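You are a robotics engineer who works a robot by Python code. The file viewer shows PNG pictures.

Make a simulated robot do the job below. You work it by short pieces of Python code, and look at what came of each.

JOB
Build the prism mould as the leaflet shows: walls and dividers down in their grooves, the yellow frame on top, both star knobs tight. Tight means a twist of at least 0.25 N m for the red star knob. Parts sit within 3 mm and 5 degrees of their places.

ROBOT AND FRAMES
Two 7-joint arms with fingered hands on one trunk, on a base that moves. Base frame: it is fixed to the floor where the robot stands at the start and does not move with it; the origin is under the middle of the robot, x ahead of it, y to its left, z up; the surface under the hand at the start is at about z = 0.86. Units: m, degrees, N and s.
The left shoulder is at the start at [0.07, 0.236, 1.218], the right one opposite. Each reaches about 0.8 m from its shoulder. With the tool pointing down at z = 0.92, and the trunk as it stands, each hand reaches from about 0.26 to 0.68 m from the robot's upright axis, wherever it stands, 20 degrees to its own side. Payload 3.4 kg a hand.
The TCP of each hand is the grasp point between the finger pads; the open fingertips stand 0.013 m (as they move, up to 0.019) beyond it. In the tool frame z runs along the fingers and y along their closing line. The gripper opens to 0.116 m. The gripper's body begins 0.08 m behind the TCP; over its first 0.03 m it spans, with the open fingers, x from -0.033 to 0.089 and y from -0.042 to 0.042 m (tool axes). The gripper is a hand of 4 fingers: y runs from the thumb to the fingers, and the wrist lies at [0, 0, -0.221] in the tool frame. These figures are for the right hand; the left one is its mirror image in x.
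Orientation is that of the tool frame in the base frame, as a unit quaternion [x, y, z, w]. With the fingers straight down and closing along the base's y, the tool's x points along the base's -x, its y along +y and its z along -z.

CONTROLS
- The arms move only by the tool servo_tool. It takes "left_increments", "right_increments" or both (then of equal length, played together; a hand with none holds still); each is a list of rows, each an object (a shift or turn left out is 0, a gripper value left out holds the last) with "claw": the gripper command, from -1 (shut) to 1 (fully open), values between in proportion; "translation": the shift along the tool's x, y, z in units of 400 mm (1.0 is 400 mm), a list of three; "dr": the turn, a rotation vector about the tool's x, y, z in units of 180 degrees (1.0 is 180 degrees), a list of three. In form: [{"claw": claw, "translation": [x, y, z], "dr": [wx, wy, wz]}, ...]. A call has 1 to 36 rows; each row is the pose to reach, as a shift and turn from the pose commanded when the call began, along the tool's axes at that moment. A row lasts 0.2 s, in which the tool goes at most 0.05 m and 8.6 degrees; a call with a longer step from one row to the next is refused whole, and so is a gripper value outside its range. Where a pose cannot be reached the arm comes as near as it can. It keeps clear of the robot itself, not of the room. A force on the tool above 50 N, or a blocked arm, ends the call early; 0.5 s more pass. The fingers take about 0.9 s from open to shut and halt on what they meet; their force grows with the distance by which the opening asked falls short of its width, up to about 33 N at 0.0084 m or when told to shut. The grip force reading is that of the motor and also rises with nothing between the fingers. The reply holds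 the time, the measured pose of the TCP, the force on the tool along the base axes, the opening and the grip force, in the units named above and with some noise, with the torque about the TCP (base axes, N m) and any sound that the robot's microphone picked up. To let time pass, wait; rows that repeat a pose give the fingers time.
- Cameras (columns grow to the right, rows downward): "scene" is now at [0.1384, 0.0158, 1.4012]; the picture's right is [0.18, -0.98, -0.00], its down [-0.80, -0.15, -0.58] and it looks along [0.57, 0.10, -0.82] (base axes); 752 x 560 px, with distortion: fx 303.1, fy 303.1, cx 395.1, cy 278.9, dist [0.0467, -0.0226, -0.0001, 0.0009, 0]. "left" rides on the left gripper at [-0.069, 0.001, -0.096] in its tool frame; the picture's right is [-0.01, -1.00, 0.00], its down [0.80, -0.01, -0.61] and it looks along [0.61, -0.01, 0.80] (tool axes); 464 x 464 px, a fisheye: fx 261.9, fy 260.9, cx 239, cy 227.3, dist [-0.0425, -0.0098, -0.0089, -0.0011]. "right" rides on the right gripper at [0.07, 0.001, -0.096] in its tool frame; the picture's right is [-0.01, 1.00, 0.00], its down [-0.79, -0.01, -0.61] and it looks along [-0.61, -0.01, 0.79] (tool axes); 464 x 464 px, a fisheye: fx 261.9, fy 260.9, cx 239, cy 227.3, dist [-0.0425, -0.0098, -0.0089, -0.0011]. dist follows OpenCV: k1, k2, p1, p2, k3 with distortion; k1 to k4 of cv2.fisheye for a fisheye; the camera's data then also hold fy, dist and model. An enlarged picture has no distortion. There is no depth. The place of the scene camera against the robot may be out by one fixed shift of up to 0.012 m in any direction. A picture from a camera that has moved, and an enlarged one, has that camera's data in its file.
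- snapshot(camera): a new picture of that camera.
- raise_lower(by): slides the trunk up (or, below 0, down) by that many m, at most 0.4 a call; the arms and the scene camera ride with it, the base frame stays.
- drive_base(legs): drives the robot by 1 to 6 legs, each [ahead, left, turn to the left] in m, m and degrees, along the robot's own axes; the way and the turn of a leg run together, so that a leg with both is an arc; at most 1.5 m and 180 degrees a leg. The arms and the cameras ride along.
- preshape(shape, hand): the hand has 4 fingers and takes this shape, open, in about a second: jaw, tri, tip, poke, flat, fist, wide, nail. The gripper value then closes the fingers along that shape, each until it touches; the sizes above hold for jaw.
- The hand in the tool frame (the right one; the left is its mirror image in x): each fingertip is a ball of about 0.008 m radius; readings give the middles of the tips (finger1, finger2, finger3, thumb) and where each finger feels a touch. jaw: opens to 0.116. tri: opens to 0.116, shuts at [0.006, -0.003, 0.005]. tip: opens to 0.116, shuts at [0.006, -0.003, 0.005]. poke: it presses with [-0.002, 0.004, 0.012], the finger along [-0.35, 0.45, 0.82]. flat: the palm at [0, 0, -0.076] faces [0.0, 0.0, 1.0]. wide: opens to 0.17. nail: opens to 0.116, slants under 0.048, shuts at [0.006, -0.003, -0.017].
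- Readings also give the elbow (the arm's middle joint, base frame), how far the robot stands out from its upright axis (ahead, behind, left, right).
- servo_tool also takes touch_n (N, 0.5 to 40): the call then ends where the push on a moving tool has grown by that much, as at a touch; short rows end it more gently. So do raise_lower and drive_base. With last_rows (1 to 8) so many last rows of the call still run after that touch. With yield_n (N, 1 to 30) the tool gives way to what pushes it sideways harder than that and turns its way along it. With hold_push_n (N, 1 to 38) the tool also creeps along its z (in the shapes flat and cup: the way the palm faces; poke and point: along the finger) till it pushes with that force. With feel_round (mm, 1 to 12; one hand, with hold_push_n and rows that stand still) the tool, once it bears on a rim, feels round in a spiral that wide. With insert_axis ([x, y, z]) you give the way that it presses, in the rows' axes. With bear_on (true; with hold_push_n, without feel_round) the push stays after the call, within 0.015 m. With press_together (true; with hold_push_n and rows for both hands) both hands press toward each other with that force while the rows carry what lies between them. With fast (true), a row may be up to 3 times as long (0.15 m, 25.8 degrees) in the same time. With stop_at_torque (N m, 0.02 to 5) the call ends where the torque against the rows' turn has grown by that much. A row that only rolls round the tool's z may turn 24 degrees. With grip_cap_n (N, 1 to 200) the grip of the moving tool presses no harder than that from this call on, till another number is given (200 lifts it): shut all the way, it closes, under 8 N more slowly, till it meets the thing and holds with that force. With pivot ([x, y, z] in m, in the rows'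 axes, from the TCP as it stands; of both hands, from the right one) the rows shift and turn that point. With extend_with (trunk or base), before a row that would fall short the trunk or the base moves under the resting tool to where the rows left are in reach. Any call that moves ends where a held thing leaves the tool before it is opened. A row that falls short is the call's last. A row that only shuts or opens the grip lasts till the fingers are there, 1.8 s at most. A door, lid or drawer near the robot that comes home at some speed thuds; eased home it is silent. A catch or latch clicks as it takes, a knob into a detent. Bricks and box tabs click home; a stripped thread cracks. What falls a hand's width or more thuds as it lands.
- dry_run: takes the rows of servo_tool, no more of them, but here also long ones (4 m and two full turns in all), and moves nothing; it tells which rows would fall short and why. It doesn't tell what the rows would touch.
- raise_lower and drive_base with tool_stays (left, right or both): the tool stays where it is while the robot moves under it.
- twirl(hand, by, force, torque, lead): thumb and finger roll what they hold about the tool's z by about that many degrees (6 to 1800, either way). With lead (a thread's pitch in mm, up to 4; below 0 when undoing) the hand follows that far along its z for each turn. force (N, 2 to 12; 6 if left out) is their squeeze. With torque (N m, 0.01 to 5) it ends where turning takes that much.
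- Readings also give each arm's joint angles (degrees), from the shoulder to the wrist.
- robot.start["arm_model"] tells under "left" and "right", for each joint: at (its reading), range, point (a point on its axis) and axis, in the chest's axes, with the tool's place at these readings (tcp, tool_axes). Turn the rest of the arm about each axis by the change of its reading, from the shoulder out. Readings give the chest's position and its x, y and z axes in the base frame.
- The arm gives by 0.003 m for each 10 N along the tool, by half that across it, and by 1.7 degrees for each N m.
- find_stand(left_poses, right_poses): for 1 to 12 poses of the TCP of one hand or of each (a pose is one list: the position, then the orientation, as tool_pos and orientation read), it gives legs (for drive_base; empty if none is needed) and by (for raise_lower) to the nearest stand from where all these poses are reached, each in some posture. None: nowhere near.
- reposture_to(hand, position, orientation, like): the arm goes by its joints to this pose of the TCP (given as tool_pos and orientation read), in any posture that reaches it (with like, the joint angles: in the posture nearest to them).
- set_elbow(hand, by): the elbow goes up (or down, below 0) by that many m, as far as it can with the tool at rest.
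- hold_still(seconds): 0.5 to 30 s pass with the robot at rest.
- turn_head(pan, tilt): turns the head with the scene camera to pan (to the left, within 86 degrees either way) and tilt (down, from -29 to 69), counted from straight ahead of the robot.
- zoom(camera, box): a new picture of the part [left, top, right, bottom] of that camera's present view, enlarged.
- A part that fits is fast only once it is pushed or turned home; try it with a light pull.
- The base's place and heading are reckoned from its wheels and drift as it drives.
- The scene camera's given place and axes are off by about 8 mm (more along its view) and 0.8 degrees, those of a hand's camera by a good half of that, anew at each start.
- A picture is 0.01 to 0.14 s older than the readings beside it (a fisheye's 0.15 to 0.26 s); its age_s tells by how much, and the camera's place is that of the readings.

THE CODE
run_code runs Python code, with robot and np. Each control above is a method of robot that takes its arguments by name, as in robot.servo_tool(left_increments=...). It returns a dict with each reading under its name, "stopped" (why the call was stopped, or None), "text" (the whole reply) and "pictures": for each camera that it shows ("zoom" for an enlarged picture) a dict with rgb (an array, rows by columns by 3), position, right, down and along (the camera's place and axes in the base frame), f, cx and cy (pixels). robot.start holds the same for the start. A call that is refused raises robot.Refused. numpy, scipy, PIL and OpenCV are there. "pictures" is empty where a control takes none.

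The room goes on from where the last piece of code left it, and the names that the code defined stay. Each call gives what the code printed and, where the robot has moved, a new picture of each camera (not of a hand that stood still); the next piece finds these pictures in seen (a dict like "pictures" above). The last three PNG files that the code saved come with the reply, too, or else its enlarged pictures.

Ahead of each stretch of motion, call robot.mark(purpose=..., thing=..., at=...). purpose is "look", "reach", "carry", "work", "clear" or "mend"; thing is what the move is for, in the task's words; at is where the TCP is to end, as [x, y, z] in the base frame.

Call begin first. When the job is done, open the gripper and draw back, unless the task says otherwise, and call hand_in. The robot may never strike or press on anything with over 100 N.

Request:
begin()

```text
The code runs in /workdir/runs/start0.
time_s: 0.0
left_tool_pos: [0.4743, 0.2585, 1.1872]
left_orientation: [0.0, 1.0, 0.0, -0.001]
left_force: [0.1, -0.8, 0.0]
left_torque: [-0.04, 0.01, 0.0]
left_grip_width: 0.116
left_gripper_force: 0.2
left_shape: jaw
left_fingertips: [[-0.0194, 0.0655, 0.0051], [0.0184, 0.0656, 0.0053], [0.0189, -0.0676, 0.0051], [-0.0195, -0.0656, 0.0049]]
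left_joint angles: [104.8, 50.4, -75.6, 91.3, -79.1, 115.2, -45.5]
left_elbow: [0.2563, 0.4305, 1.2722]
right_tool_pos: [0.4894, -0.1568, 1.1194]
right_orientation: [0.0, 1.0, 0.0, -0.001]
right_force: [-0.8, 0.2, -1.3]
right_torque: [0.03, 0.05, 0.0]
right_grip_width: 0.1159
right_gripper_force: 0.1
right_shape: jaw
right_fingertips: [[0.0184, 0.0658, 0.0044], [-0.0183, 0.0657, 0.0046], [-0.0181, -0.0655, 0.0047], [0.0196, -0.0659, 0.0052]]
right_joint angles: [88.2, 35.8, -65.8, 92.8, -90.5, 113.1, 146.6]
right_elbow: [0.3064, -0.3727, 1.2221]
trunk travel left (down, up): [-0.725, 0.215]
robot x, y, heading: [0.0016, 0.0005, -0.2]
stands out: [0.57, 0.263, 0.5, 0.449]
chest position: [0.0039, 0.001, 1.2183]
chest axes: [[1.0, 0.0, -0.0031], [0.0, 1.0, -0.0004], [0.0031, 0.0004, 1.0]]
head pan, tilt: [10.3, 54.6]
at 0 s; pictures: scene, right, left
```

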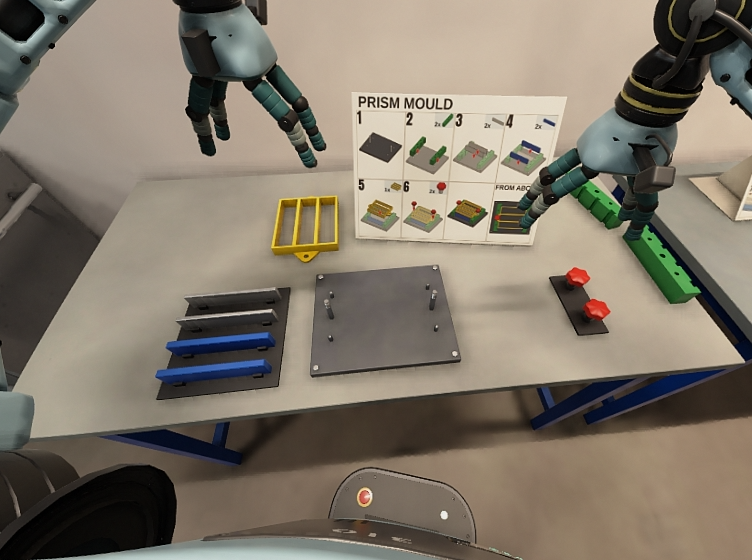

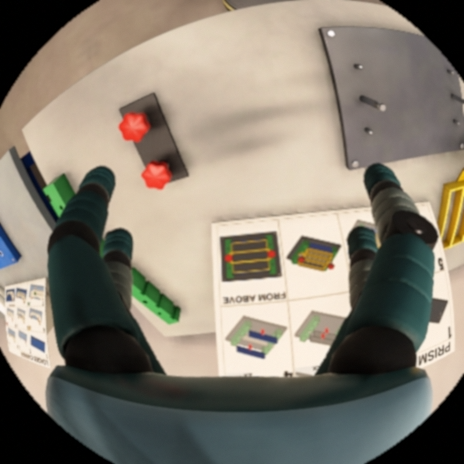

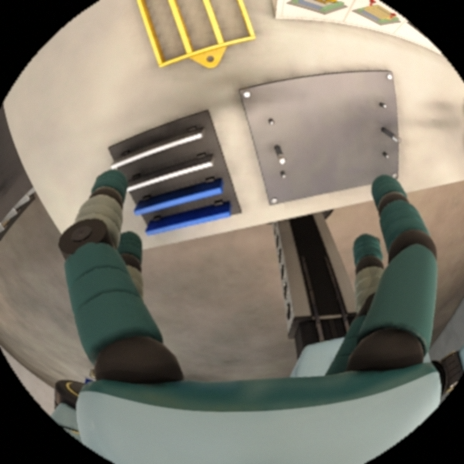

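```python
from PIL import Image
import cv2
print(robot.start.keys())
def save(p,name,scale=1):
    im=Image.fromarray(p['rgb'])
    if scale!=1: im=im.resize((int(im.width*scale),int(im.height*scale)),Image.LANCZOS)
    im.save(name)
r=robot.zoom(camera='scene',box=[345,85,575,255]); print(r['text'])
z=r['pictures']['zoom']; print({k:v for k,v in z.items() if k!='rgb'}, z['rgb'].shape)
save(z,'a.png')
r=robot.zoom(camera='scene',box=[352,108,462,178]); save(r['pictures']['zoom'],'b.png')
r=robot.zoom(camera='scene',box=[450,108,560,178]); save(r['pictures']['zoom'],'c.png')
```

```text
dict_keys(['stopped', 'text', 'time_s', 'left_tool_pos', 'left_orientation', 'left_force', 'left_torque', 'left_grip_width', 'left_gripper_force', 'left_shape', 'left_fingertips', 'left_joint angles', 'left_elbow', 'right_tool_pos', 'right_orientation', 'right_force', 'right_torque', 'right_grip_width', 'right_gripper_force', 'right_shape', 'right_fingertips', 'right_joint angles', 'right_elbow', 'trunk travel left (down, up)', 'robot x, y, heading', 'stands out', 'chest position', 'chest axes', 'head pan, tilt', 'pictures', 'arm_model'])
3.31 times; it has an f, cx and cy of its own
{'position': array([0.1384, 0.0158, 1.4012]), 'right': array([ 1.792e-01, -9.838e-01, -2.000e-04]), 'down': array([-0.8039, -0.1463, -0.5765]), 'along': array([ 0.5671,  0.1035, -0.8171]), 'f': 1002.7, 'cx': 165.5, 'cy': 635.0, 'age_s': 0.036} (561, 752, 3)
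at 0 s; pictures: a.png, b.png, c.png
```

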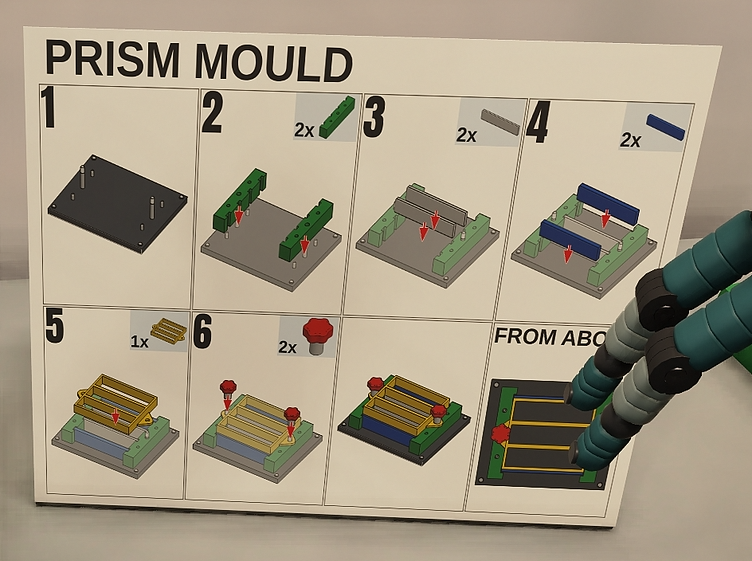

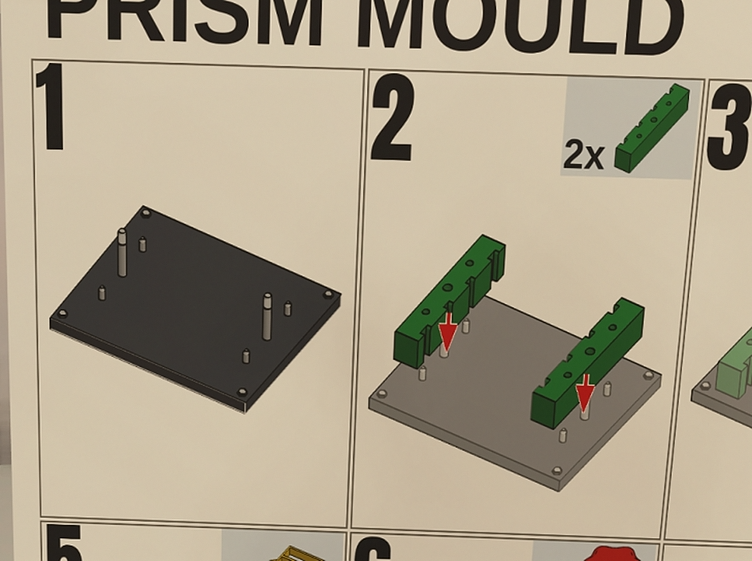

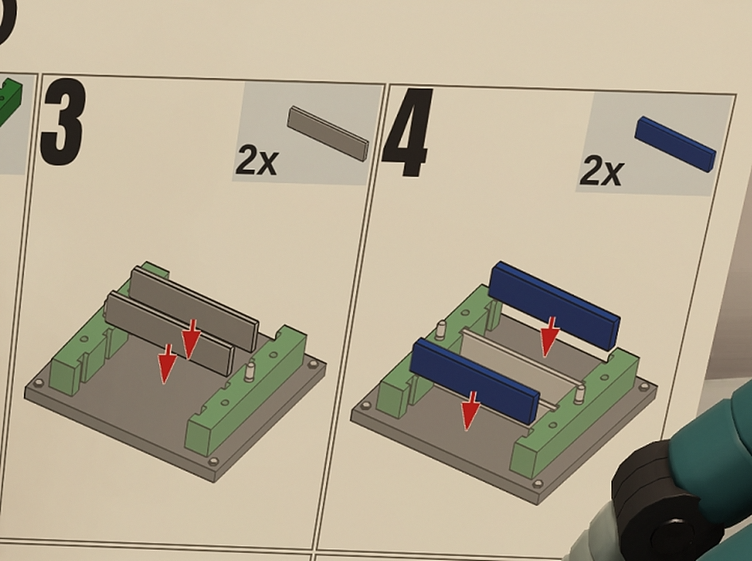

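```python
r=robot.zoom(camera='scene',box=[352,175,452,243]); save(r['pictures']['zoom'],'a.png')
r=robot.zoom(camera='scene',box=[440,178,540,246]); save(r['pictures']['zoom'],'b.png')
r=robot.zoom(camera='right',box=[205,215,355,315]); save(r['pictures']['zoom'],'c.png')
print({k:v for k,v in r['pictures']['zoom'].items() if k!='rgb'})
for c in ['scene','left','right']:
    print({k:v for k,v in robot.start['pictures'][c].items() if k!='rgb'})
print(robot.start['arm_model'])
```

```text
{'position': array([ 0.4175, -0.1561,  1.2137]), 'right': array([ 1.e-02,  1.e+00, -2.e-04]), 'down': array([ 0.7956, -0.0079,  0.6057]), 'along': array([ 0.6057, -0.0063, -0.7956]), 'f': 724.2, 'cx': 98.6, 'cy': 111.7, 'age_s': 0.166}
{'position': array([0.1384, 0.0158, 1.4012]), 'right': array([ 1.792e-01, -9.838e-01, -2.000e-04]), 'down': array([-0.8039, -0.1463, -0.5765]), 'along': array([ 0.5671,  0.1035, -0.8171]), 'f': 303.1, 'cx': 395.1, 'cy': 278.9, 'fy': 303.1, 'dist': array([ 0.0467, -0.0226, -0.0001,  0.0009,  0.    ]), 'model': 'radial', 'age_s': 0.036}
{'position': array([0.5442, 0.2592, 1.2838]), 'right': array([ 0.0113, -1.    ,  0.0017]), 'down': array([-0.7943, -0.0079,  0.6074]), 'along': array([-0.6073, -0.0082, -0.7944]), 'f': 261.9, 'cx': 239.0, 'cy': 227.3, 'fy': 260.9, 'dist': array([-0.0425, -0.0098, -0.0089, -0.0011]), 'model': 'fisheye', 'age_s': 0.21}
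{'position': array([ 0.4175, -0.1561,  1.2137]), 'right': array([ 1.e-02,  1.e+00, -2.e-04]), 'down': array([ 0.7956, -0.0079,  0.6057]), 'along': array([ 0.6057, -0.0063, -0.7956]), 'f': 261.9, 'cx': 239.0, 'cy': 227.3, 'fy': 260.9, 'dist': array([-0.0425, -0.0098, -0.0089, -0.0011]), 'model': 'fisheye', 'age_s': 0.166}
{'left': {'at': [104.82, 50.44, -75.59, 91.31, -79.07, 115.24, -45.46], 'range': [[-66.0, 170.0], [-23.0, 147.0], [-147.0, 147.0], [2.0, 144.0], [-164.0, 164.0], [-115.0, 115.0], [-172.0, 172.0]], 'point': [[0.0663, 0.1688, 0.0004], [0.0663, 0.2357, 0.0004], [0.1167, 0.2989, 0.0139], [0.2534, 0.4288, 0.058], [0.3338, 0.3889, 0.1047], [0.4665, 0.2579, 0.1934], [0.4667, 0.2579, 0.1384]], 'axis': [[0.0, -1.0, -0.0004], [-0.2588, -0.0003, 0.9659], [-0.6152, -0.7709, -0.1651], [0.436, -0.1582, -0.8859], [-0.6426, 0.6345, -0.4296], [0.7013, 0.7129, 0.0038], [-0.0051, -0.0003, 1.0]], 'slides': [False, False, False, False, False, False, False], 'tcp': [0.4676, 0.258, -0.0281], 'tool_axes': [[-1.0, -0.0002, -0.0051], [-0.0002, 1.0, 0.0003], [0.0051, 0.0003, -1.0]]}, 'right': {'at': [88.15, 35.75, -65.78, 92.76, -90.55, 113.12, 146.56], 'range': [[-66.0, 170.0], [-23.0, 147.0], [-147.0, 147.0], [2.0, 144.0], [-164.0, 164.0], [-115.0, 115.0], [-172.0, 172.0]], 'point': [[0.0663, -0.1696, 0.0002], [0.0663, -0.2365, 0.0002], [0.1328, -0.2845, -0.0017], [0.3037, -0.3751, 0.005], [0.3767, -0.3163, 0.0433], [0.4809, -0.158, 0.1249], [0.4812, -0.1579, 0.0699]], 'axis': [[0.0, -1.0, -0.0004], [-0.0291, 0.0004, -0.9996], [0.8112, -0.5843, -0.0239], [-0.213, -0.3333, 0.9184], [0.5048, 0.7673, 0.3955], [-0.8344, 0.5511, -0.004], [0.0051, 0.0004, -1.0]], 'slides': [False, False, False, False, False, False, False], 'tcp': [0.4821, -0.1579, -0.0965], 'tool_axes': [[-1.0, 0.0001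, -0.0051], [0.0001, 1.0, 0.0004], [0.0051, 0.0004, -1.0]]}}
at 0 s; pictures: a.png, b.png, c.png
```

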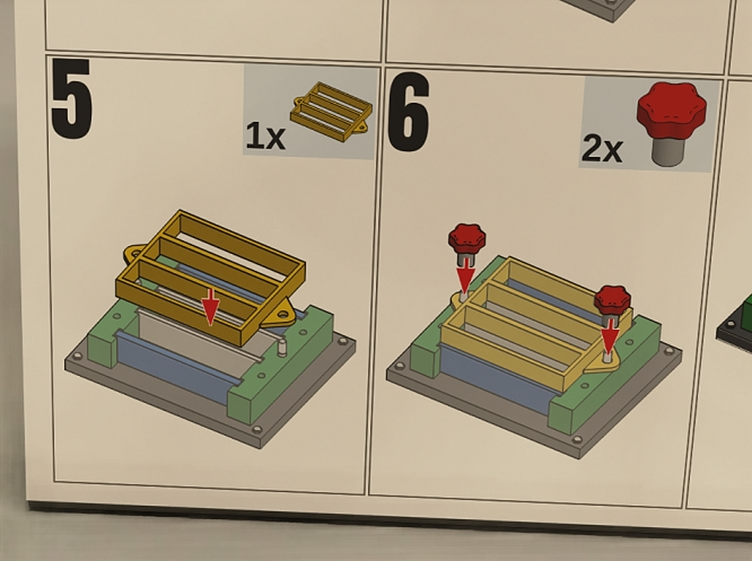

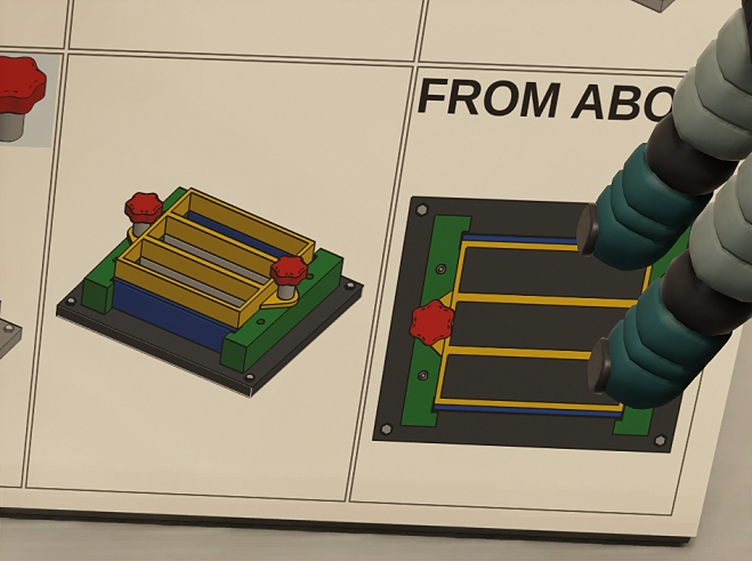

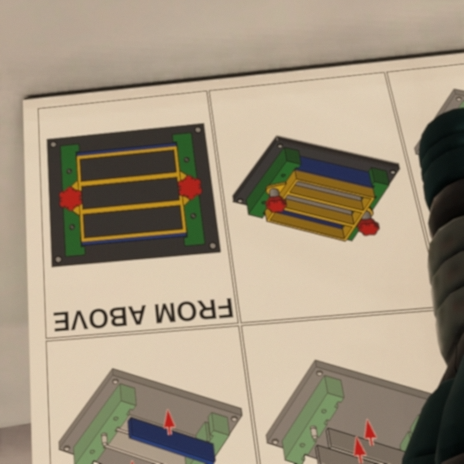

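```python
Z={}
def zoom(cam,box,name):
    r=robot.zoom(camera=cam,box=box); p=r['pictures']['zoom']; Z[name]=p; save(p,name+'.png'); return p
zoom('scene',[300,255,470,385],'plate')
zoom('scene',[145,280,305,405],'rack')
zoom('scene',[535,160,735,345],'greens')
```

```text
at 0 s; pictures: plate.png, rack.png, greens.png
```

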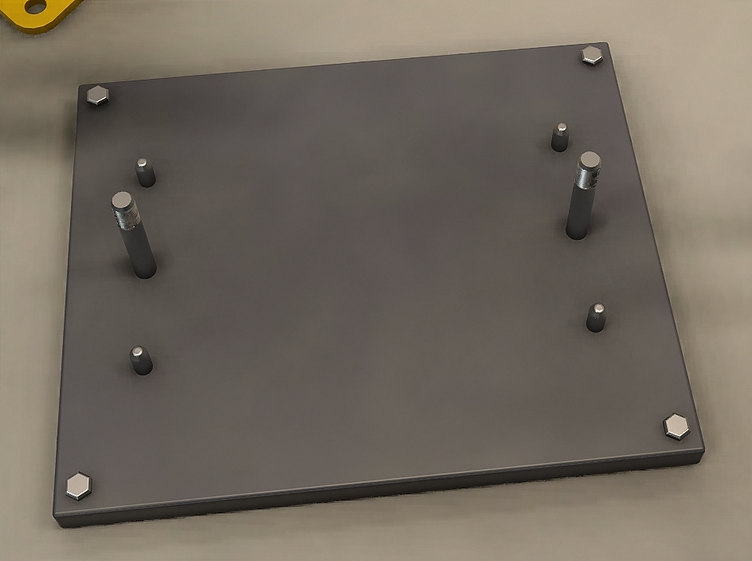

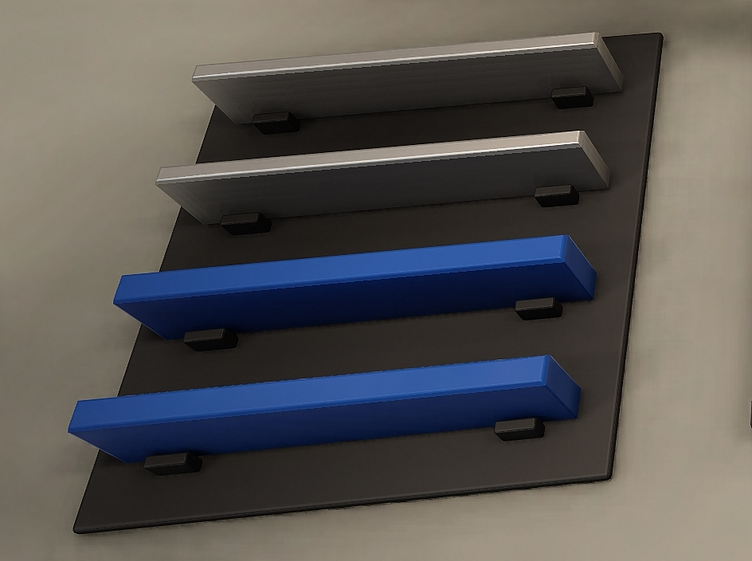

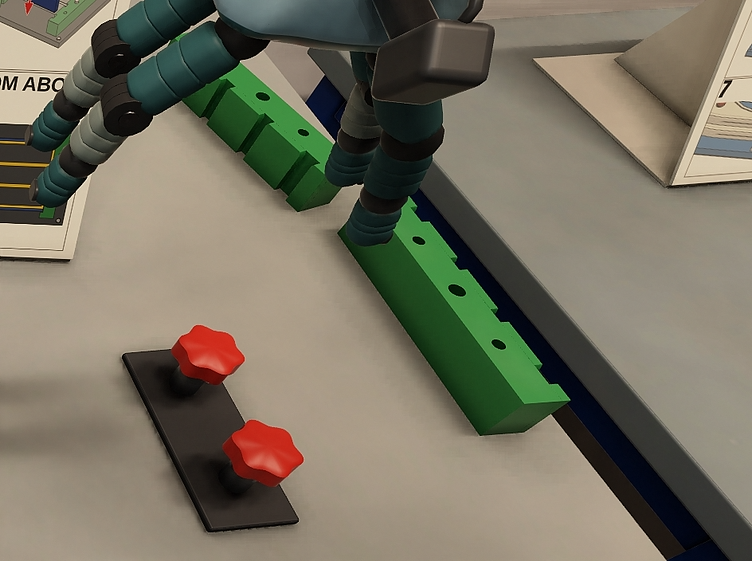

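```python
zoom('left',[230,55,420,215],'Lplate')
zoom('right',[305,20,464,180],'Rplate')
zoom('scene',[255,180,355,270],'frame')
```

```text
at 0 s; pictures: Lplate.png, Rplate.png, frame.png
```

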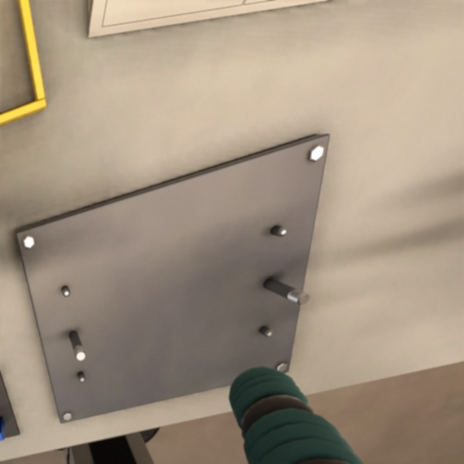

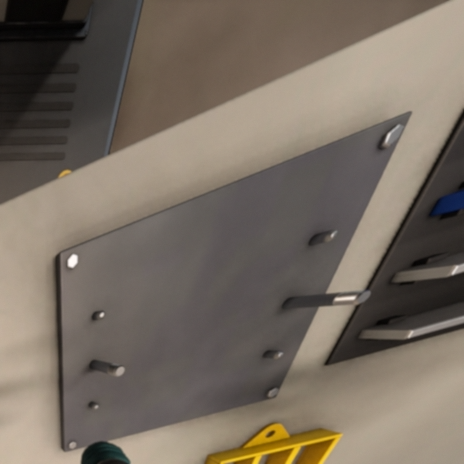

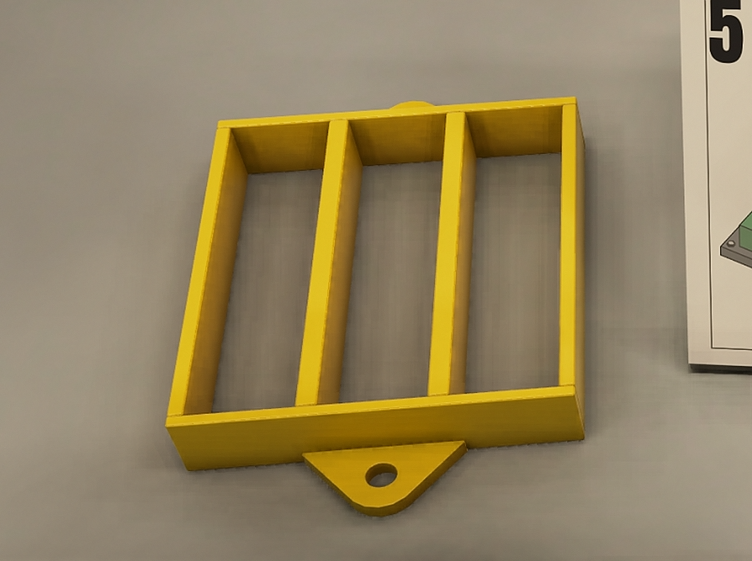

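```python
from scipy.spatial.transform import Rotation as Rot
from scipy.optimize import least_squares
np.set_printoptions(precision=4,suppress=True)
def camR(p): return np.array([p['right'],p['down'],p['along']]).T
def ray(p,uv):
    u,v=uv
    m=p.get('model')
    K=np.array([[p['f'],0,p['cx']],[0,p.get('fy',p['f']),p['cy']],[0,0,1.]])
    if m=='fisheye':
        x,y=cv2.fisheye.undistortPoints(np.array([[[u,v]]],float),K,np.array(p['dist'],float))[0,0]
    elif m=='radial':
        x,y=cv2.undistortPoints(np.array([[[u,v]]],float),K,np.array(p['dist'],float))[0,0]
    else:
        x,y=(u-p['cx'])/p['f'],(v-p['cy'])/p['f']
    d=camR(p)@np.array([x,y,1.]); return np.array(p['position'],float),d/np.linalg.norm(d)
def proj(p,X):
    X=np.atleast_2d(np.array(X,float)); c=(X-p['position'])@camR(p)
    m=p.get('model')
    K=np.array([[p['f'],0,p['cx']],[0,p.get('fy',p['f']),p['cy']],[0,0,1.]])
    if m=='fisheye':
        o=cv2.fisheye.projectPoints(c[None],np.zeros(3),np.zeros(3),K,np.array(p['dist'],float))[0][0]
    elif m=='radial':
        o=cv2.projectPoints(c,np.zeros(3),np.zeros(3),K,np.array(p['dist'],float))[0][:,0]
    else:
        o=np.c_[c[:,0]/c[:,2]*p['f']+p['cx'],c[:,1]/c[:,2]*p['f']+p['cy']]
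    return o if len(o)>1 else o[0]
def onz(p,uv,z):
    o,d=ray(p,uv); return o+d*(z-o[2])/d[2]
def tri(obs):
    A=np.zeros((3,3));b=np.zeros(3);rs=[]
    for p,uv in obs:
        o,d=ray(p,uv);M=np.eye(3)-np.outer(d,d);A+=M;b+=M@o;rs.append((o,M))
    X=np.linalg.solve(A,b)
    return X,np.array([np.linalg.norm(M@(X-o)) for o,M in rs])*1000
F={'bFL':[(97,95),(29,242),(272,393)],'bFR':[(591,55),(316,153),(72,445)],'bNL':[(78,485),(68,417),(393,135)],'bNR':[(677,425),(282,368),(73,261)],
'dLF':[(141,162),(66,292),(280,354)],'dLN':[(137,352),(82,379),(334,235)],'dRF':[(562,127),(283,232),(96,405)],'dRN':[(599,308),(269,333),(101,315)],
'sL':[(122,200),(80,356),(366,296)],'sR':[(590,160),(304,299),(119,371)]}
for k,v in F.items():
    obs=list(zip([Z['plate'],Z['Lplate'],Z['Rplate']],v))
    print(k,*tri(obs),' LR',*tri(obs[1:]))
```

```text
bFL [0.4855 0.2445 0.8781] [7.583  2.2194 6.5046]  LR [0.488  0.2455 0.885 ] [0.6955 0.6955]
bFR [0.5529 0.0075 0.8796] [7.818  3.2525 6.4234]  LR [0.5549 0.011  0.8856] [1.1601 1.1601]
bNL [0.2952 0.1893 0.8803] [6.9815 0.8964 6.4494]  LR [0.2996 0.1909 0.886 ] [0.1428 0.1428]
bNR [ 0.3635 -0.0469  0.8826] [7.3748 1.8221 7.0582]  LR [ 0.3678 -0.0427  0.889 ] [0.2137 0.2137]
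dLF [0.4435 0.2069 0.8901] [6.8721 2.7852 6.0129]  LR [0.4461 0.2086 0.8958] [1.6613 1.6613]
dLN [0.3515 0.1801 0.8914] [7.5251 1.7486 6.8479]  LR [0.3556 0.1821 0.8975] [0.6828 0.6828]
dRF [0.4966 0.0168 0.8918] [6.7035 3.5112 5.7915]  LR [0.4986 0.0202 0.8966] [2.0779 2.0779]
dRN [ 0.406  -0.0093  0.8919] [7.1691 2.3253 6.5124]  LR [ 0.4093 -0.0055  0.8974] [0.948 0.948]
sL [0.3972 0.1931 0.9361] [7.4193 2.3347 6.5146]  LR [0.4003 0.1957 0.9414] [1.1569 1.1569]
sR [0.4516 0.0034 0.9368] [7.1281 2.7295 6.2919]  LR [0.4545 0.0071 0.9417] [1.1485 1.1485]
at 0 s; pictures: none, as the robot has not moved
```

```python
zoom('scene',[610,220,710,310],'g1')
zoom('scene',[560,165,650,240],'g2')
zoom('right',[30,150,200,340],'Rg')
S0=robot.start['pictures']['scene']
for uv in [(660,270),(600,205),(578,285),(595,318),(305,230),(220,340),(460,243),(355,238),(742,368),(32,437),(138,178),(590,185)]:
    print(uv,onz(S0,uv,0.86))
```

```text
(660, 270) [ 0.6406 -0.4787  0.86  ]
(600, 205) [ 0.8381 -0.3936  0.86  ]
(578, 285) [ 0.5679 -0.3004  0.86  ]
(595, 318) [ 0.4917 -0.3201  0.86  ]
(305, 230) [0.6189 0.3282 0.86  ]
(220, 340) [0.3155 0.3851 0.86  ]
(460, 243) [ 0.6443 -0.0486  0.86  ]
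(355, 238) [0.6154 0.2011 0.86  ]
(742, 368) [ 0.4337 -0.5551  0.86  ]
(32, 437) [0.1096 0.5956 0.86  ]
(138, 178) [0.7235 0.8493 0.86  ]
(590, 185) [ 0.9179 -0.3826  0.86  ]
at 0 s; pictures: g1.png, g2.png, Rg.png
```

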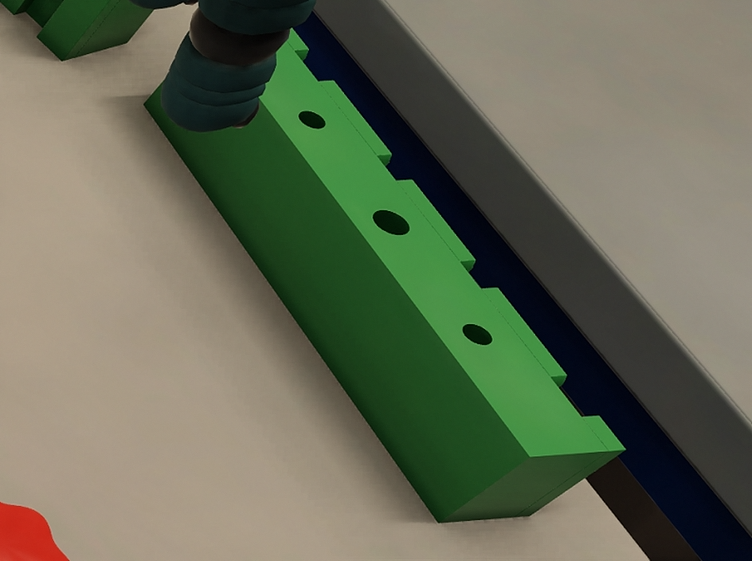

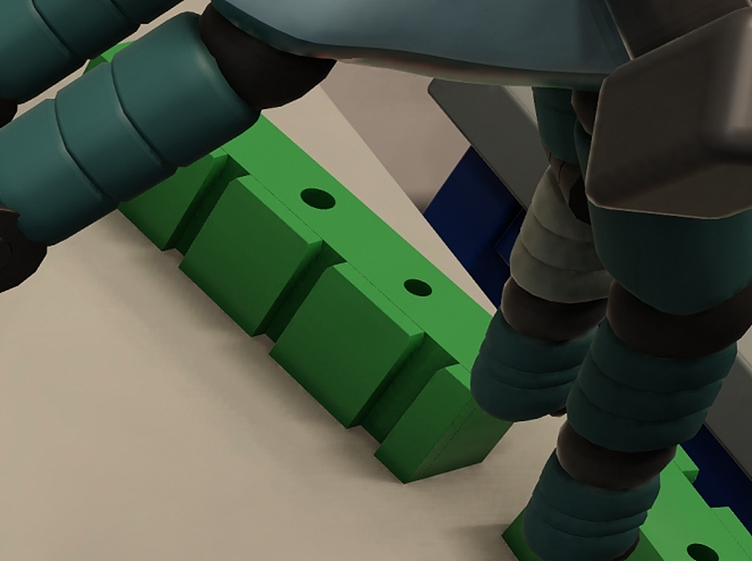

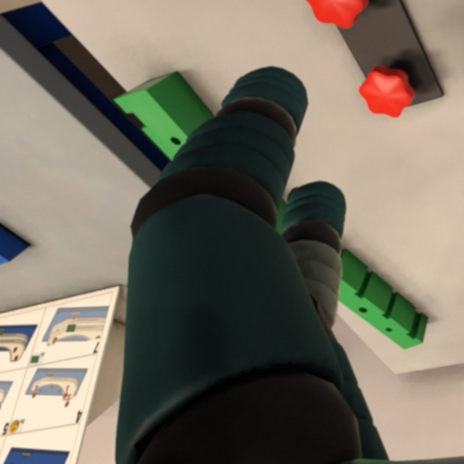

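```python
zoom('left',[200,180,440,420],'Lbody')
zoom('scene',[80,340,752,560],'floor')
zoom('right',[150,0,400,120],'Rfloor')
th=np.radians(16.0); ex=np.array([np.cos(th),np.sin(th),0]); ey=np.array([-np.sin(th),np.cos(th),0])
def uv_(X): return np.array([X@ex,X@ey,X[2]])
for uv in [(240,463),(218,440),(228,423),(532,428),(545,400),(588,420),(720,375)]:
    print(uv,uv_(onz(S0,uv,0.0)))
for z in (0.15,0.25,0.35):
  print(z,[onz(S0,uv,z) for uv in [(400,467),(332,500),(474,520)]])
```

```text
(240, 463) [0.3048 0.5706 0.    ]
(218, 440) [0.3959 0.6748 0.    ]
(228, 423) [0.4561 0.6488 0.    ]
(532, 428) [ 0.3116 -0.6102  0.    ]
(545, 400) [ 0.4134 -0.7064  0.    ]
(588, 420) [ 0.3206 -0.8529  0.    ]
(720, 375) [ 0.4454 -1.5302  0.    ]
0.15 [array([0.2218, 0.0143, 0.15  ]), array([0.0922, 0.2195, 0.15  ]), array([ 0.1251, -0.2417,  0.15  ])]
0.25 [array([0.2151, 0.0144, 0.25  ]), array([0.0959, 0.2033, 0.25  ]), array([ 0.1262, -0.2211,  0.25  ])]
0.35 [array([0.2085, 0.0146, 0.35  ]), array([0.0996, 0.187 , 0.35  ]), array([ 0.1273, -0.2005,  0.35  ])]
at 0 s; pictures: Lbody.png, floor.png, Rfloor.png
```

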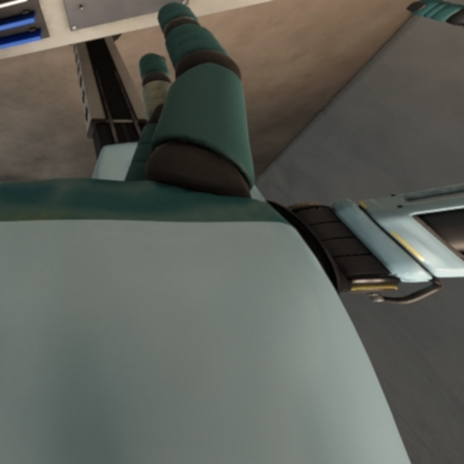

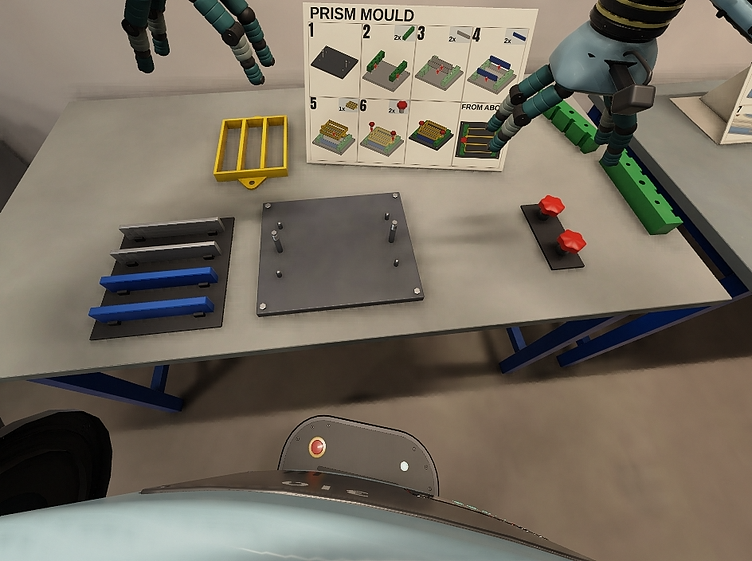

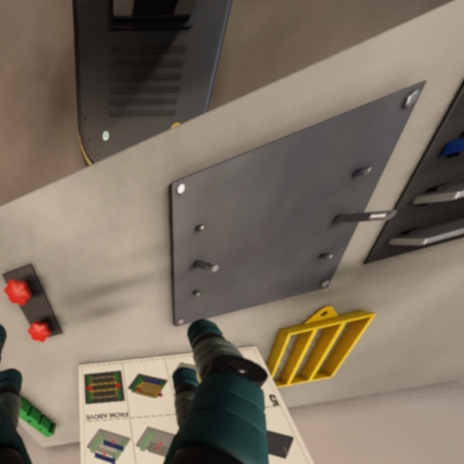

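```python
def corr(p,c):
    q=dict(p); R=camR(p); 
    U,_,Vt=np.linalg.svd(R); R=U@Vt
    R2=R@Rot.from_rotvec(c[:3]).as_matrix()
    q['position']=np.array(p['position'])+R@c[3:6]; q['right'],q['down'],q['along']=R2.T
    return q
names=list(F.keys())
def res(x):
    cs=x[:18].reshape(3,6); P=x[18:].reshape(-1,3); r=[]
    for j,(zn,sr,st) in enumerate([('plate',0.8,0.008),('Lplate',0.45,0.0045),('Rplate',0.45,0.0045)]):
        q=corr(Z[zn],cs[j]); r+=list(cs[j,:3]/np.radians(sr)*1.5)+list(cs[j,3:]/st*1.5)
        r+=list(((proj(q,P)-np.array([F[n][j] for n in names]))/1.0).ravel())
    r+=list((P[:4,2]-P[:4,2].mean())/0.0003)+list((P[4:8,2]-P[4:8,2].mean())/0.0003)+[(P[8,2]-P[9,2])/0.0003]
    return np.array(r)
x0=np.r_[np.zeros(18),np.array([tri(list(zip([Z['plate'],Z['Lplate'],Z['Rplate']],F[n])))[0] for n in names]).ravel()]
s=least_squares(res,x0,x_scale=0.001); cs=s.x[:18].reshape(3,6); P=s.x[18:].reshape(-1,3)
print(np.degrees(cs[:,:3]),cs[:,3:],np.sqrt(np.mean(s.fun**2)))
for n,p in zip(names,P): print(n,p,uv_(p))
C={'scene':cs[0],'left':cs[1],'right':cs[2]}
q=corr(Z['plate'],C['scene'])
def height(q,top,bot,zb):
    B=onz(q,bot,zb); o,d=ray(q,top); t=((B-o)[:2]@d[:2])/(d[:2]@d[:2]); return B,o+d*t
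# plate top height from stud base, table height from the plate's corner
def zat(q,uv,XY):
    o,d=ray(q,uv); t=((np.array(XY[:2])-o[:2])@d[:2])/(d[:2]@d[:2]); return o+d*t
print('studbase',zat(q,(146,271),P[8]),zat(q,(576,232),P[9]))
for zt in (0.875,0.88):
    c=[onz(q,uv,zt) for uv in [(79,85),(607,42),(53,516),(704,449)]]
    print(zt,[uv_(a) for a in c], zat(q,(61,528),c[2]),zat(q,(700,462),c[3]))
```

```text
[[ 0.5894  0.101   0.1543]
 [ 0.1379 -0.0852 -0.1191]
 [ 0.0284 -0.0329 -0.066 ]] [[-0.0073 -0.0042  0.0011]
 [ 0.      0.0009  0.0018]
 [-0.0024  0.0011  0.0002]] 0.5107422578455046
bFL [0.4878 0.2464 0.8825] [0.5368 0.1025 0.8825]
bFR [0.5552 0.0105 0.8825] [ 0.5366 -0.143   0.8825]
bNL [0.2991 0.1921 0.8825] [0.3404 0.1022 0.8825]
bNR [ 0.367  -0.0441  0.8826] [ 0.3406 -0.1435  0.8826]
dLF [0.4463 0.2093 0.8943] [0.4867 0.0781 0.8943]
dLN [0.3546 0.1826 0.8943] [0.3912 0.0778 0.8943]
dRF [0.4998 0.02   0.8944] [ 0.486  -0.1186  0.8944]
dRN [ 0.409  -0.0063  0.8943] [ 0.3914 -0.1188  0.8943]
sL [0.3998 0.1954 0.9393] [0.4382 0.0776 0.9393]
sR [0.4541 0.0067 0.9392] [ 0.4384 -0.1188  0.9392]
studbase [0.3998 0.1954 0.8786] [0.4541 0.0068 0.8784]
0.875 [array([0.5495, 0.1136, 0.875 ]), array([ 0.5495, -0.1543,  0.875 ]), array([0.3315, 0.1135, 0.875 ]), array([ 0.3322, -0.1545,  0.875 ])] [0.2873 0.2005 0.8601] [ 0.3616 -0.0577  0.8612]
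0.88 [array([0.5456, 0.1124, 0.88  ]), array([ 0.5457, -0.153 ,  0.88  ]), array([0.3297, 0.1123, 0.88  ]), array([ 0.3304, -0.1531,  0.88  ])] [0.2859 0.1989 0.8653] [ 0.3595 -0.0569  0.8663]
at 0 s; pictures: none, as the robot has not moved
```

```python
zt=0.8635
q=corr(Z['g1'],C['scene'])
B1,T1=height(q,(530,457),(440,522),zt); B2,T2=height(q,(625,449),(530,517),zt)
print(uv_(B1),uv_(T1),uv_(B2),uv_(T2),uv_(onz(q,(145,104),zt)))
h=(T1[2]+T2[2])/2
for uv in [(311,119),(391,222),(477,334),(567,377),(599,416),(475,262),(497,289),(391,154),(413,180),(309,50),(333,81),(553,378),(582,415)]: print(uv,uv_(onz(q,uv,h)))
print('hole',uv_(onz(q,(373,217),h)),uv_(onz(q,(410,227),h)),uv_(onz(q,(462,330),h)),uv_(onz(q,(492,338),h)))
q=corr(Z['g2'],C['scene'])
for uv in [(318,198),(418,288),(461,364),(422,331),(345,262),(322,240),(248,175),(228,153)]: print('g2',uv,uv_(onz(q,uv,h)))
for uv in [(405,483),(482,462)]: print('g2b',uv,uv_(onz(q,uv,zt)))
q=corr(Z['rack'],C['scene'])
print('rack',[uv_(onz(q,uv,zt+0.004)) for uv in [(662,33),(610,477),(74,530)]])
for top,bot in [((594,43),(623,90)),((579,141),(609,187)),((563,260),(593,298)),((545,383),(577,418))]:
    print([uv_(a) for a in height(q,top,bot,zt+0.004)])
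for uv in [(196,66),(192,78),(598,32),(594,43),(160,168),(156,181),(583,130),(579,141),(122,276),(114,302),(568,235),(563,260),(78,401),(68,431),(550,355),(545,383)]: print(uv,uv_(onz(q,uv,zt+0.044)))
q=corr(Z['frame'],C['scene'])
B,T=height(q,(166,425),(188,470),zt);B2,T2=height(q,(574,393),(584,438),zt);print(uv_(B),uv_(T),uv_(B2),uv_(T2))
for uv in [(218,121),(576,97),(166,425),(574,393),(330,121),(347,120),(447,113),(465,112),(297,405),(317,404),(429,395),(449,394),(168,416),(184,415),(559,386),(574,385)]: print(uv,uv_(onz(q,uv,T[2])))
print('ear',[uv_(onz(q,uv,zt+0.006)) for uv in [(381,475),(365,476),(397,474),(380,507),(303,454),(466,441)]])
```

```text
[ 0.4098 -0.6032  0.8635] [ 0.4098 -0.6032  0.9023] [ 0.4086 -0.6336  0.8635] [ 0.4091 -0.6334  0.9032] [ 0.597  -0.6061  0.8635]
(311, 119) [ 0.5511 -0.6176  0.9027]
(391, 222) [ 0.5035 -0.6171  0.9027]
(477, 334) [ 0.456  -0.6163  0.9027]
(567, 377) [ 0.4369 -0.634   0.9027]
(599, 416) [ 0.4218 -0.6342  0.9027]
(475, 262) [ 0.4842 -0.6344  0.9027]
(497, 289) [ 0.4727 -0.6345  0.9027]
(391, 154) [ 0.5326 -0.6357  0.9027]
(413, 180) [ 0.5205 -0.636   0.9027]
(309, 50) [ 0.5834 -0.6366  0.9027]
(333, 81) [ 0.5678 -0.6361  0.9027]
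(553, 378) [ 0.437  -0.6293  0.9027]
(582, 415) [ 0.4227 -0.6291  0.9027]
hole [ 0.5062 -0.6123  0.9027] [ 0.5007 -0.6221  0.9027] [ 0.458  -0.6124  0.9027] [ 0.4539 -0.6201  0.9027]
g2 (318, 198) [ 0.718  -0.5832  0.9027]
g2 (418, 288) [ 0.6713 -0.5937  0.9027]
g2 (461, 364) [ 0.6357 -0.589   0.9027]
g2 (422, 331) [ 0.6516 -0.5845  0.9027]
g2 (345, 262) [ 0.686  -0.5763  0.9027]
g2 (322, 240) [ 0.6973 -0.5741  0.9027]
g2 (248, 175) [ 0.7321 -0.5654  0.9027]
g2 (228, 153) [ 0.7441 -0.564   0.9027]
g2b (405, 483) [ 0.6225 -0.5865  0.8635]
g2b (482, 462) [ 0.6291 -0.6165  0.8635]
rack [array([0.5269, 0.1683, 0.8675]), array([0.32  , 0.1679, 0.8675]), array([0.3206, 0.3656, 0.8675])]
[array([0.4967, 0.1829, 0.8675]), array([0.4963, 0.1836, 0.9068])]
[array([0.4468, 0.1833, 0.8675]), array([0.4468, 0.1832, 0.9077])]
[array([0.395 , 0.1837, 0.8675]), array([0.395 , 0.1837, 0.9043])]
[array([0.3445, 0.1836, 0.8675]), array([0.3449, 0.1832, 0.905 ])]
(196, 66) [0.5012 0.3515 0.9075]
(192, 78) [0.4951 0.3514 0.9075]
(598, 32) [0.5015 0.1823 0.9075]
(594, 43) [0.4958 0.1833 0.9075]
(160, 168) [0.4516 0.3515 0.9075]
(156, 181) [0.4455 0.3513 0.9075]
(583, 130) [0.4521 0.1823 0.9075]
(579, 141) [0.4469 0.1833 0.9075]
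(122, 276) [0.404  0.3515 0.9075]
(114, 302) [0.3932 0.351  0.9075]
(568, 235) [0.4041 0.1819 0.9075]
(563, 260) [0.3934 0.1824 0.9075]
(78, 401) [0.3545 0.3514 0.9075]
(68, 431) [0.3434 0.3512 0.9075]
(550, 355) [0.3547 0.1819 0.9075]
(545, 383) [0.3439 0.1822 0.9075]
[0.6237 0.2136 0.8635] [0.6237 0.2135 0.8885] [0.6244 0.0675 0.8635] [0.6245 0.0674 0.8883]
(218, 121) [0.7911 0.2145 0.8885]
(576, 97) [0.7912 0.068  0.8885]
(166, 425) [0.6237 0.2135 0.8885]
(574, 393) [0.6243 0.0674 0.8885]
(330, 121) [0.7864 0.1687 0.8885]
(347, 120) [0.7863 0.1617 0.8885]
(447, 113) [0.7865 0.121  0.8885]
(465, 112) [0.7864 0.1136 0.8885]
(297, 405) [0.6287 0.1675 0.8885]
(317, 404) [0.6285 0.1603 0.8885]
(429, 395) [0.6287 0.12   0.8885]
(449, 394) [0.6285 0.1128 0.8885]
(168, 416) [0.6281 0.2134 0.8885]
(184, 415) [0.628  0.2077 0.8885]
(559, 386) [0.6283 0.0729 0.8885]
(574, 385) [0.6283 0.0674 0.8885]
ear [array([0.6087, 0.1404, 0.8695]), array([0.6088, 0.1462, 0.8695]), array([0.6086, 0.1346, 0.8695]), array([0.5935, 0.1398, 0.8695]), array([0.6219, 0.1698, 0.8695]), array([0.6221, 0.1102, 0.8695])]
at 0 s; pictures: none, as the robot has not moved
```

```python
zoom('scene',[540,260,630,340],'knobs')
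zoom('right',[105,85,215,195],'Rknobs')
zoom('scene',[405,275,465,340],'studR')
```

```text
at 0 s; pictures: knobs.png, Rknobs.png, studR.png
```

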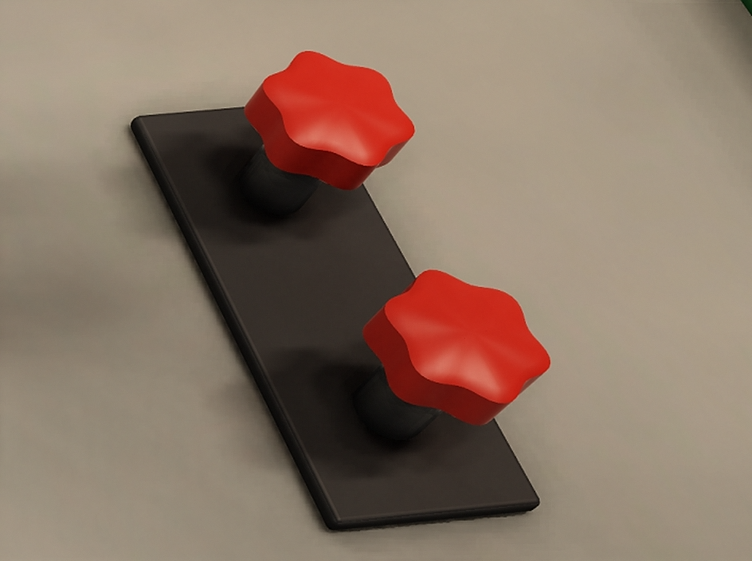

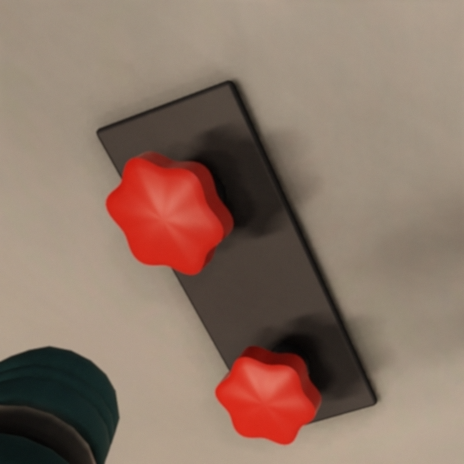

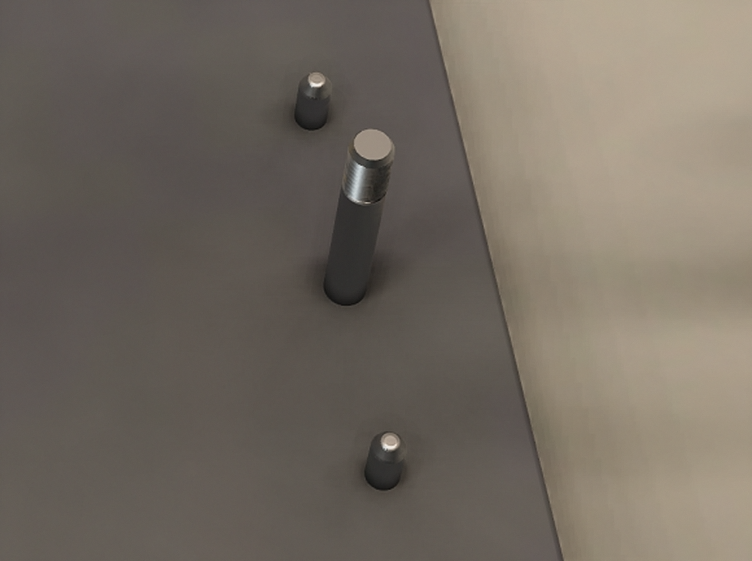

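```python
def T2B(u,v,z): return u*ex+v*ey+np.array([0,0,z])
def Rdown(yaw):  # yaw in base frame, deg; 0 = tool x along -X
    return Rot.from_euler('z',yaw,degrees=True).as_matrix()@np.diag([-1.,1,-1])
def pose(p,R): return list(map(float,p))+list(map(float,Rot.from_matrix(R).as_quat()))
tg=[(0.5035,-0.62,0.895,196-1),(0.717,-0.585,0.895,196+12),(0.438,0.075,0.91,196),(0.438,0.075,0.99,196),(0.438,-0.116,0.91,196)]
r=robot.find_stand(right_poses=[pose(T2B(*t[:3]),Rdown(t[3])) for t in tg]); print(r['text'])
def asif(stand,p,R):
    u0,v0,hd=stand; a=np.radians(16+hd); Rz=Rot.from_euler('z',a).as_matrix()
    return Rz.T@(p-T2B(u0,v0,0)),Rz.T@R
for stand in [(0.10,-0.20,20),(0.08,-0.2,25),(0.10,-0.2,10),(0.12,-0.17,0),(0.08,-0.17,15)]:
    r=robot.find_stand(right_poses=[pose(*asif(stand,T2B(*t[:3]),Rdown(t[3]))) for t in tg]); print(stand,r['text'])
L0=corr(robot.start['pictures']['left'],C['left'])
for uv in [(300,346),(330,342),(290,318),(275,222),(322,215)]:
    o,d=ray(L0,uv); print(uv,[o+d*(y-o[1])/d[1] for y in (0.1,0.05,0.0)])
Sc=corr(S0,C['scene'])
print([uv_(onz(Sc,uv,zt)) for uv in [(356,239),(534,246)]])
for uv,v in [((352,92),0.03),((567,97),-0.22)]:
    o,d=ray(Sc,uv); print([uv_(o+d*(z-o[2])/d[2]) for z in (1.0,1.03,1.06)])
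```

```text
legs: [[0.225, -0.075, 0.0], [0.0, 0.0, 30.0]]
by: 0.0
(0.1, -0.2, 20) legs: [[0.075, 0.0, 0.0]]
by: 0.0
(0.08, -0.2, 25) legs: [[0.075, 0.0, 0.0]]
by: -0.1
(0.1, -0.2, 10) legs: [[0.15, 0.075, 0.0]]
by: 0.0
(0.12, -0.17, 0) legs: [[0.075, 0.0, 0.0], [0.0, 0.0, 15.0]]
by: 0.0
(0.08, -0.17, 15) legs: [[0.15, 0.0, 0.0]]
by: 0.0
(300, 346) [array([-0.0478,  0.1   ,  0.9957]), array([-0.2333,  0.05  ,  0.9054]), array([-0.4187,  0.    ,  0.8152])]
(330, 342) [array([0.1526, 0.1   , 1.0909]), array([0.0301, 0.05  , 1.0306]), array([-0.0924,  0.    ,  0.9703])]
(290, 318) [array([-0.1136,  0.1   ,  0.865 ]), array([-0.3196,  0.05  ,  0.7337]), array([-0.5257,  0.    ,  0.6024])]
(275, 222) [array([-0.1027,  0.1   ,  0.3953]), array([-0.3053,  0.05  ,  0.1165]), array([-0.508 ,  0.    , -0.1624])]
(322, 215) [array([0.276 , 0.1   , 0.8917]), array([0.1923, 0.05  , 0.7688]), array([0.1086, 0.    , 0.6459])]
[array([0.657 , 0.0264, 0.8635]), array([ 0.5904, -0.3904,  0.8635])]
[array([1.1024, 0.0103, 1.    ]), array([1.0309, 0.0083, 1.03  ]), array([0.9593, 0.0064, 1.06  ])]
[array([ 1.0019, -0.5838,  1.    ]), array([ 0.9379, -0.5415,  1.03  ]), array([ 0.8738, -0.4992,  1.06  ])]
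at 0 s; pictures: scene
```

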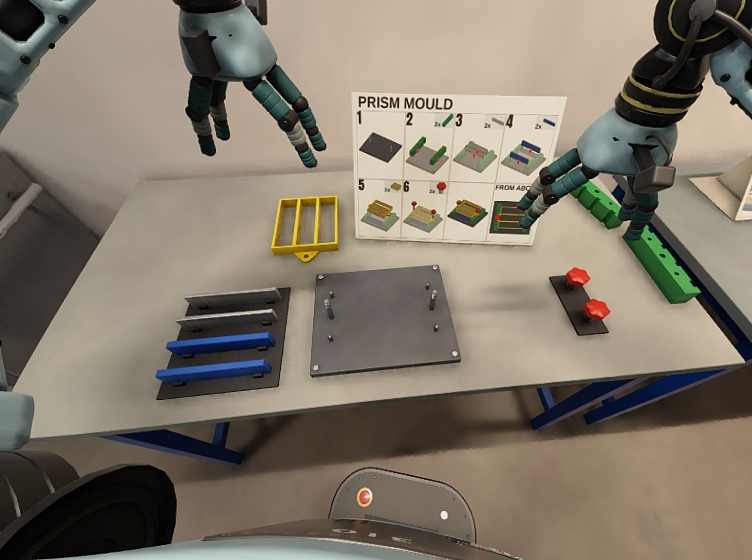

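```python
def ok(stand,hand,t):
    r=robot.find_stand(**{hand+'_poses':[pose(*asif(stand,T2B(*t[:3]),Rdown(t[3])))]})
    return ('.' if (r.get('legs')==[] and r.get('by')==0) else f"{r.get('legs')},{r.get('by')}")
for stand in [(0.10,-0.20,20),(0.13,-0.2,20),(0.13,-0.25,0),(0.13,-0.25,10),(0.10,-0.1,0),(0.10,-0.05,0),(0.10,-0.1,10),(0.07,-0.03,0)]:
    print(stand,[ok(stand,'right',t) for t in tg])
```

```text
(0.1, -0.2, 20) ['.', '[[0.075, 0.0, 0.0]],0.0', '[[0.0, 0.075, 0.0]],0.0', '[[0.0, 0.075, 0.0]],0.0', '.']
(0.13, -0.2, 20) ['.', '[[0.075, 0.0, 0.0]],0.0', '[[0.0, 0.075, 0.0]],0.0', '[[0.075, 0.0, 0.0]],0.0', '.']
(0.13, -0.25, 0) ['.', '[[0.075, 0.0, 0.0]],0.0', '[[0.075, 0.15, 0.0]],0.0', '[[0.075, 0.15, 0.0]],0.0', '.']
(0.13, -0.25, 10) ['.', '[[0.075, 0.0, 0.0]],0.0', '[[0.0, 0.15, 0.0]],0.0', '[[0.0, 0.15, 0.0]],0.0', '.']
(0.1, -0.1, 0) ['.', '[[0.15, -0.075, 0.0]],0.0', '[[0.075, 0.0, 0.0]],0.0', '[[0.0, 0.075, 0.0]],0.0', '.']
(0.1, -0.05, 0) ['[[0.075, 0.0, 0.0]],0.0', '[[0.15, -0.075, 0.0]],0.0', '.', '.', '.']
(0.1, -0.1, 10) ['.', '[[0.075, -0.15, 0.0]],0.0', '.', '.', '.']
(0.07, -0.03, 0) ['[[0.075, -0.075, 0.0]],0.0', '[[0.225, -0.075, 0.0]],0.0', '.', '.', '.']
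at 0 s; pictures: scene
```

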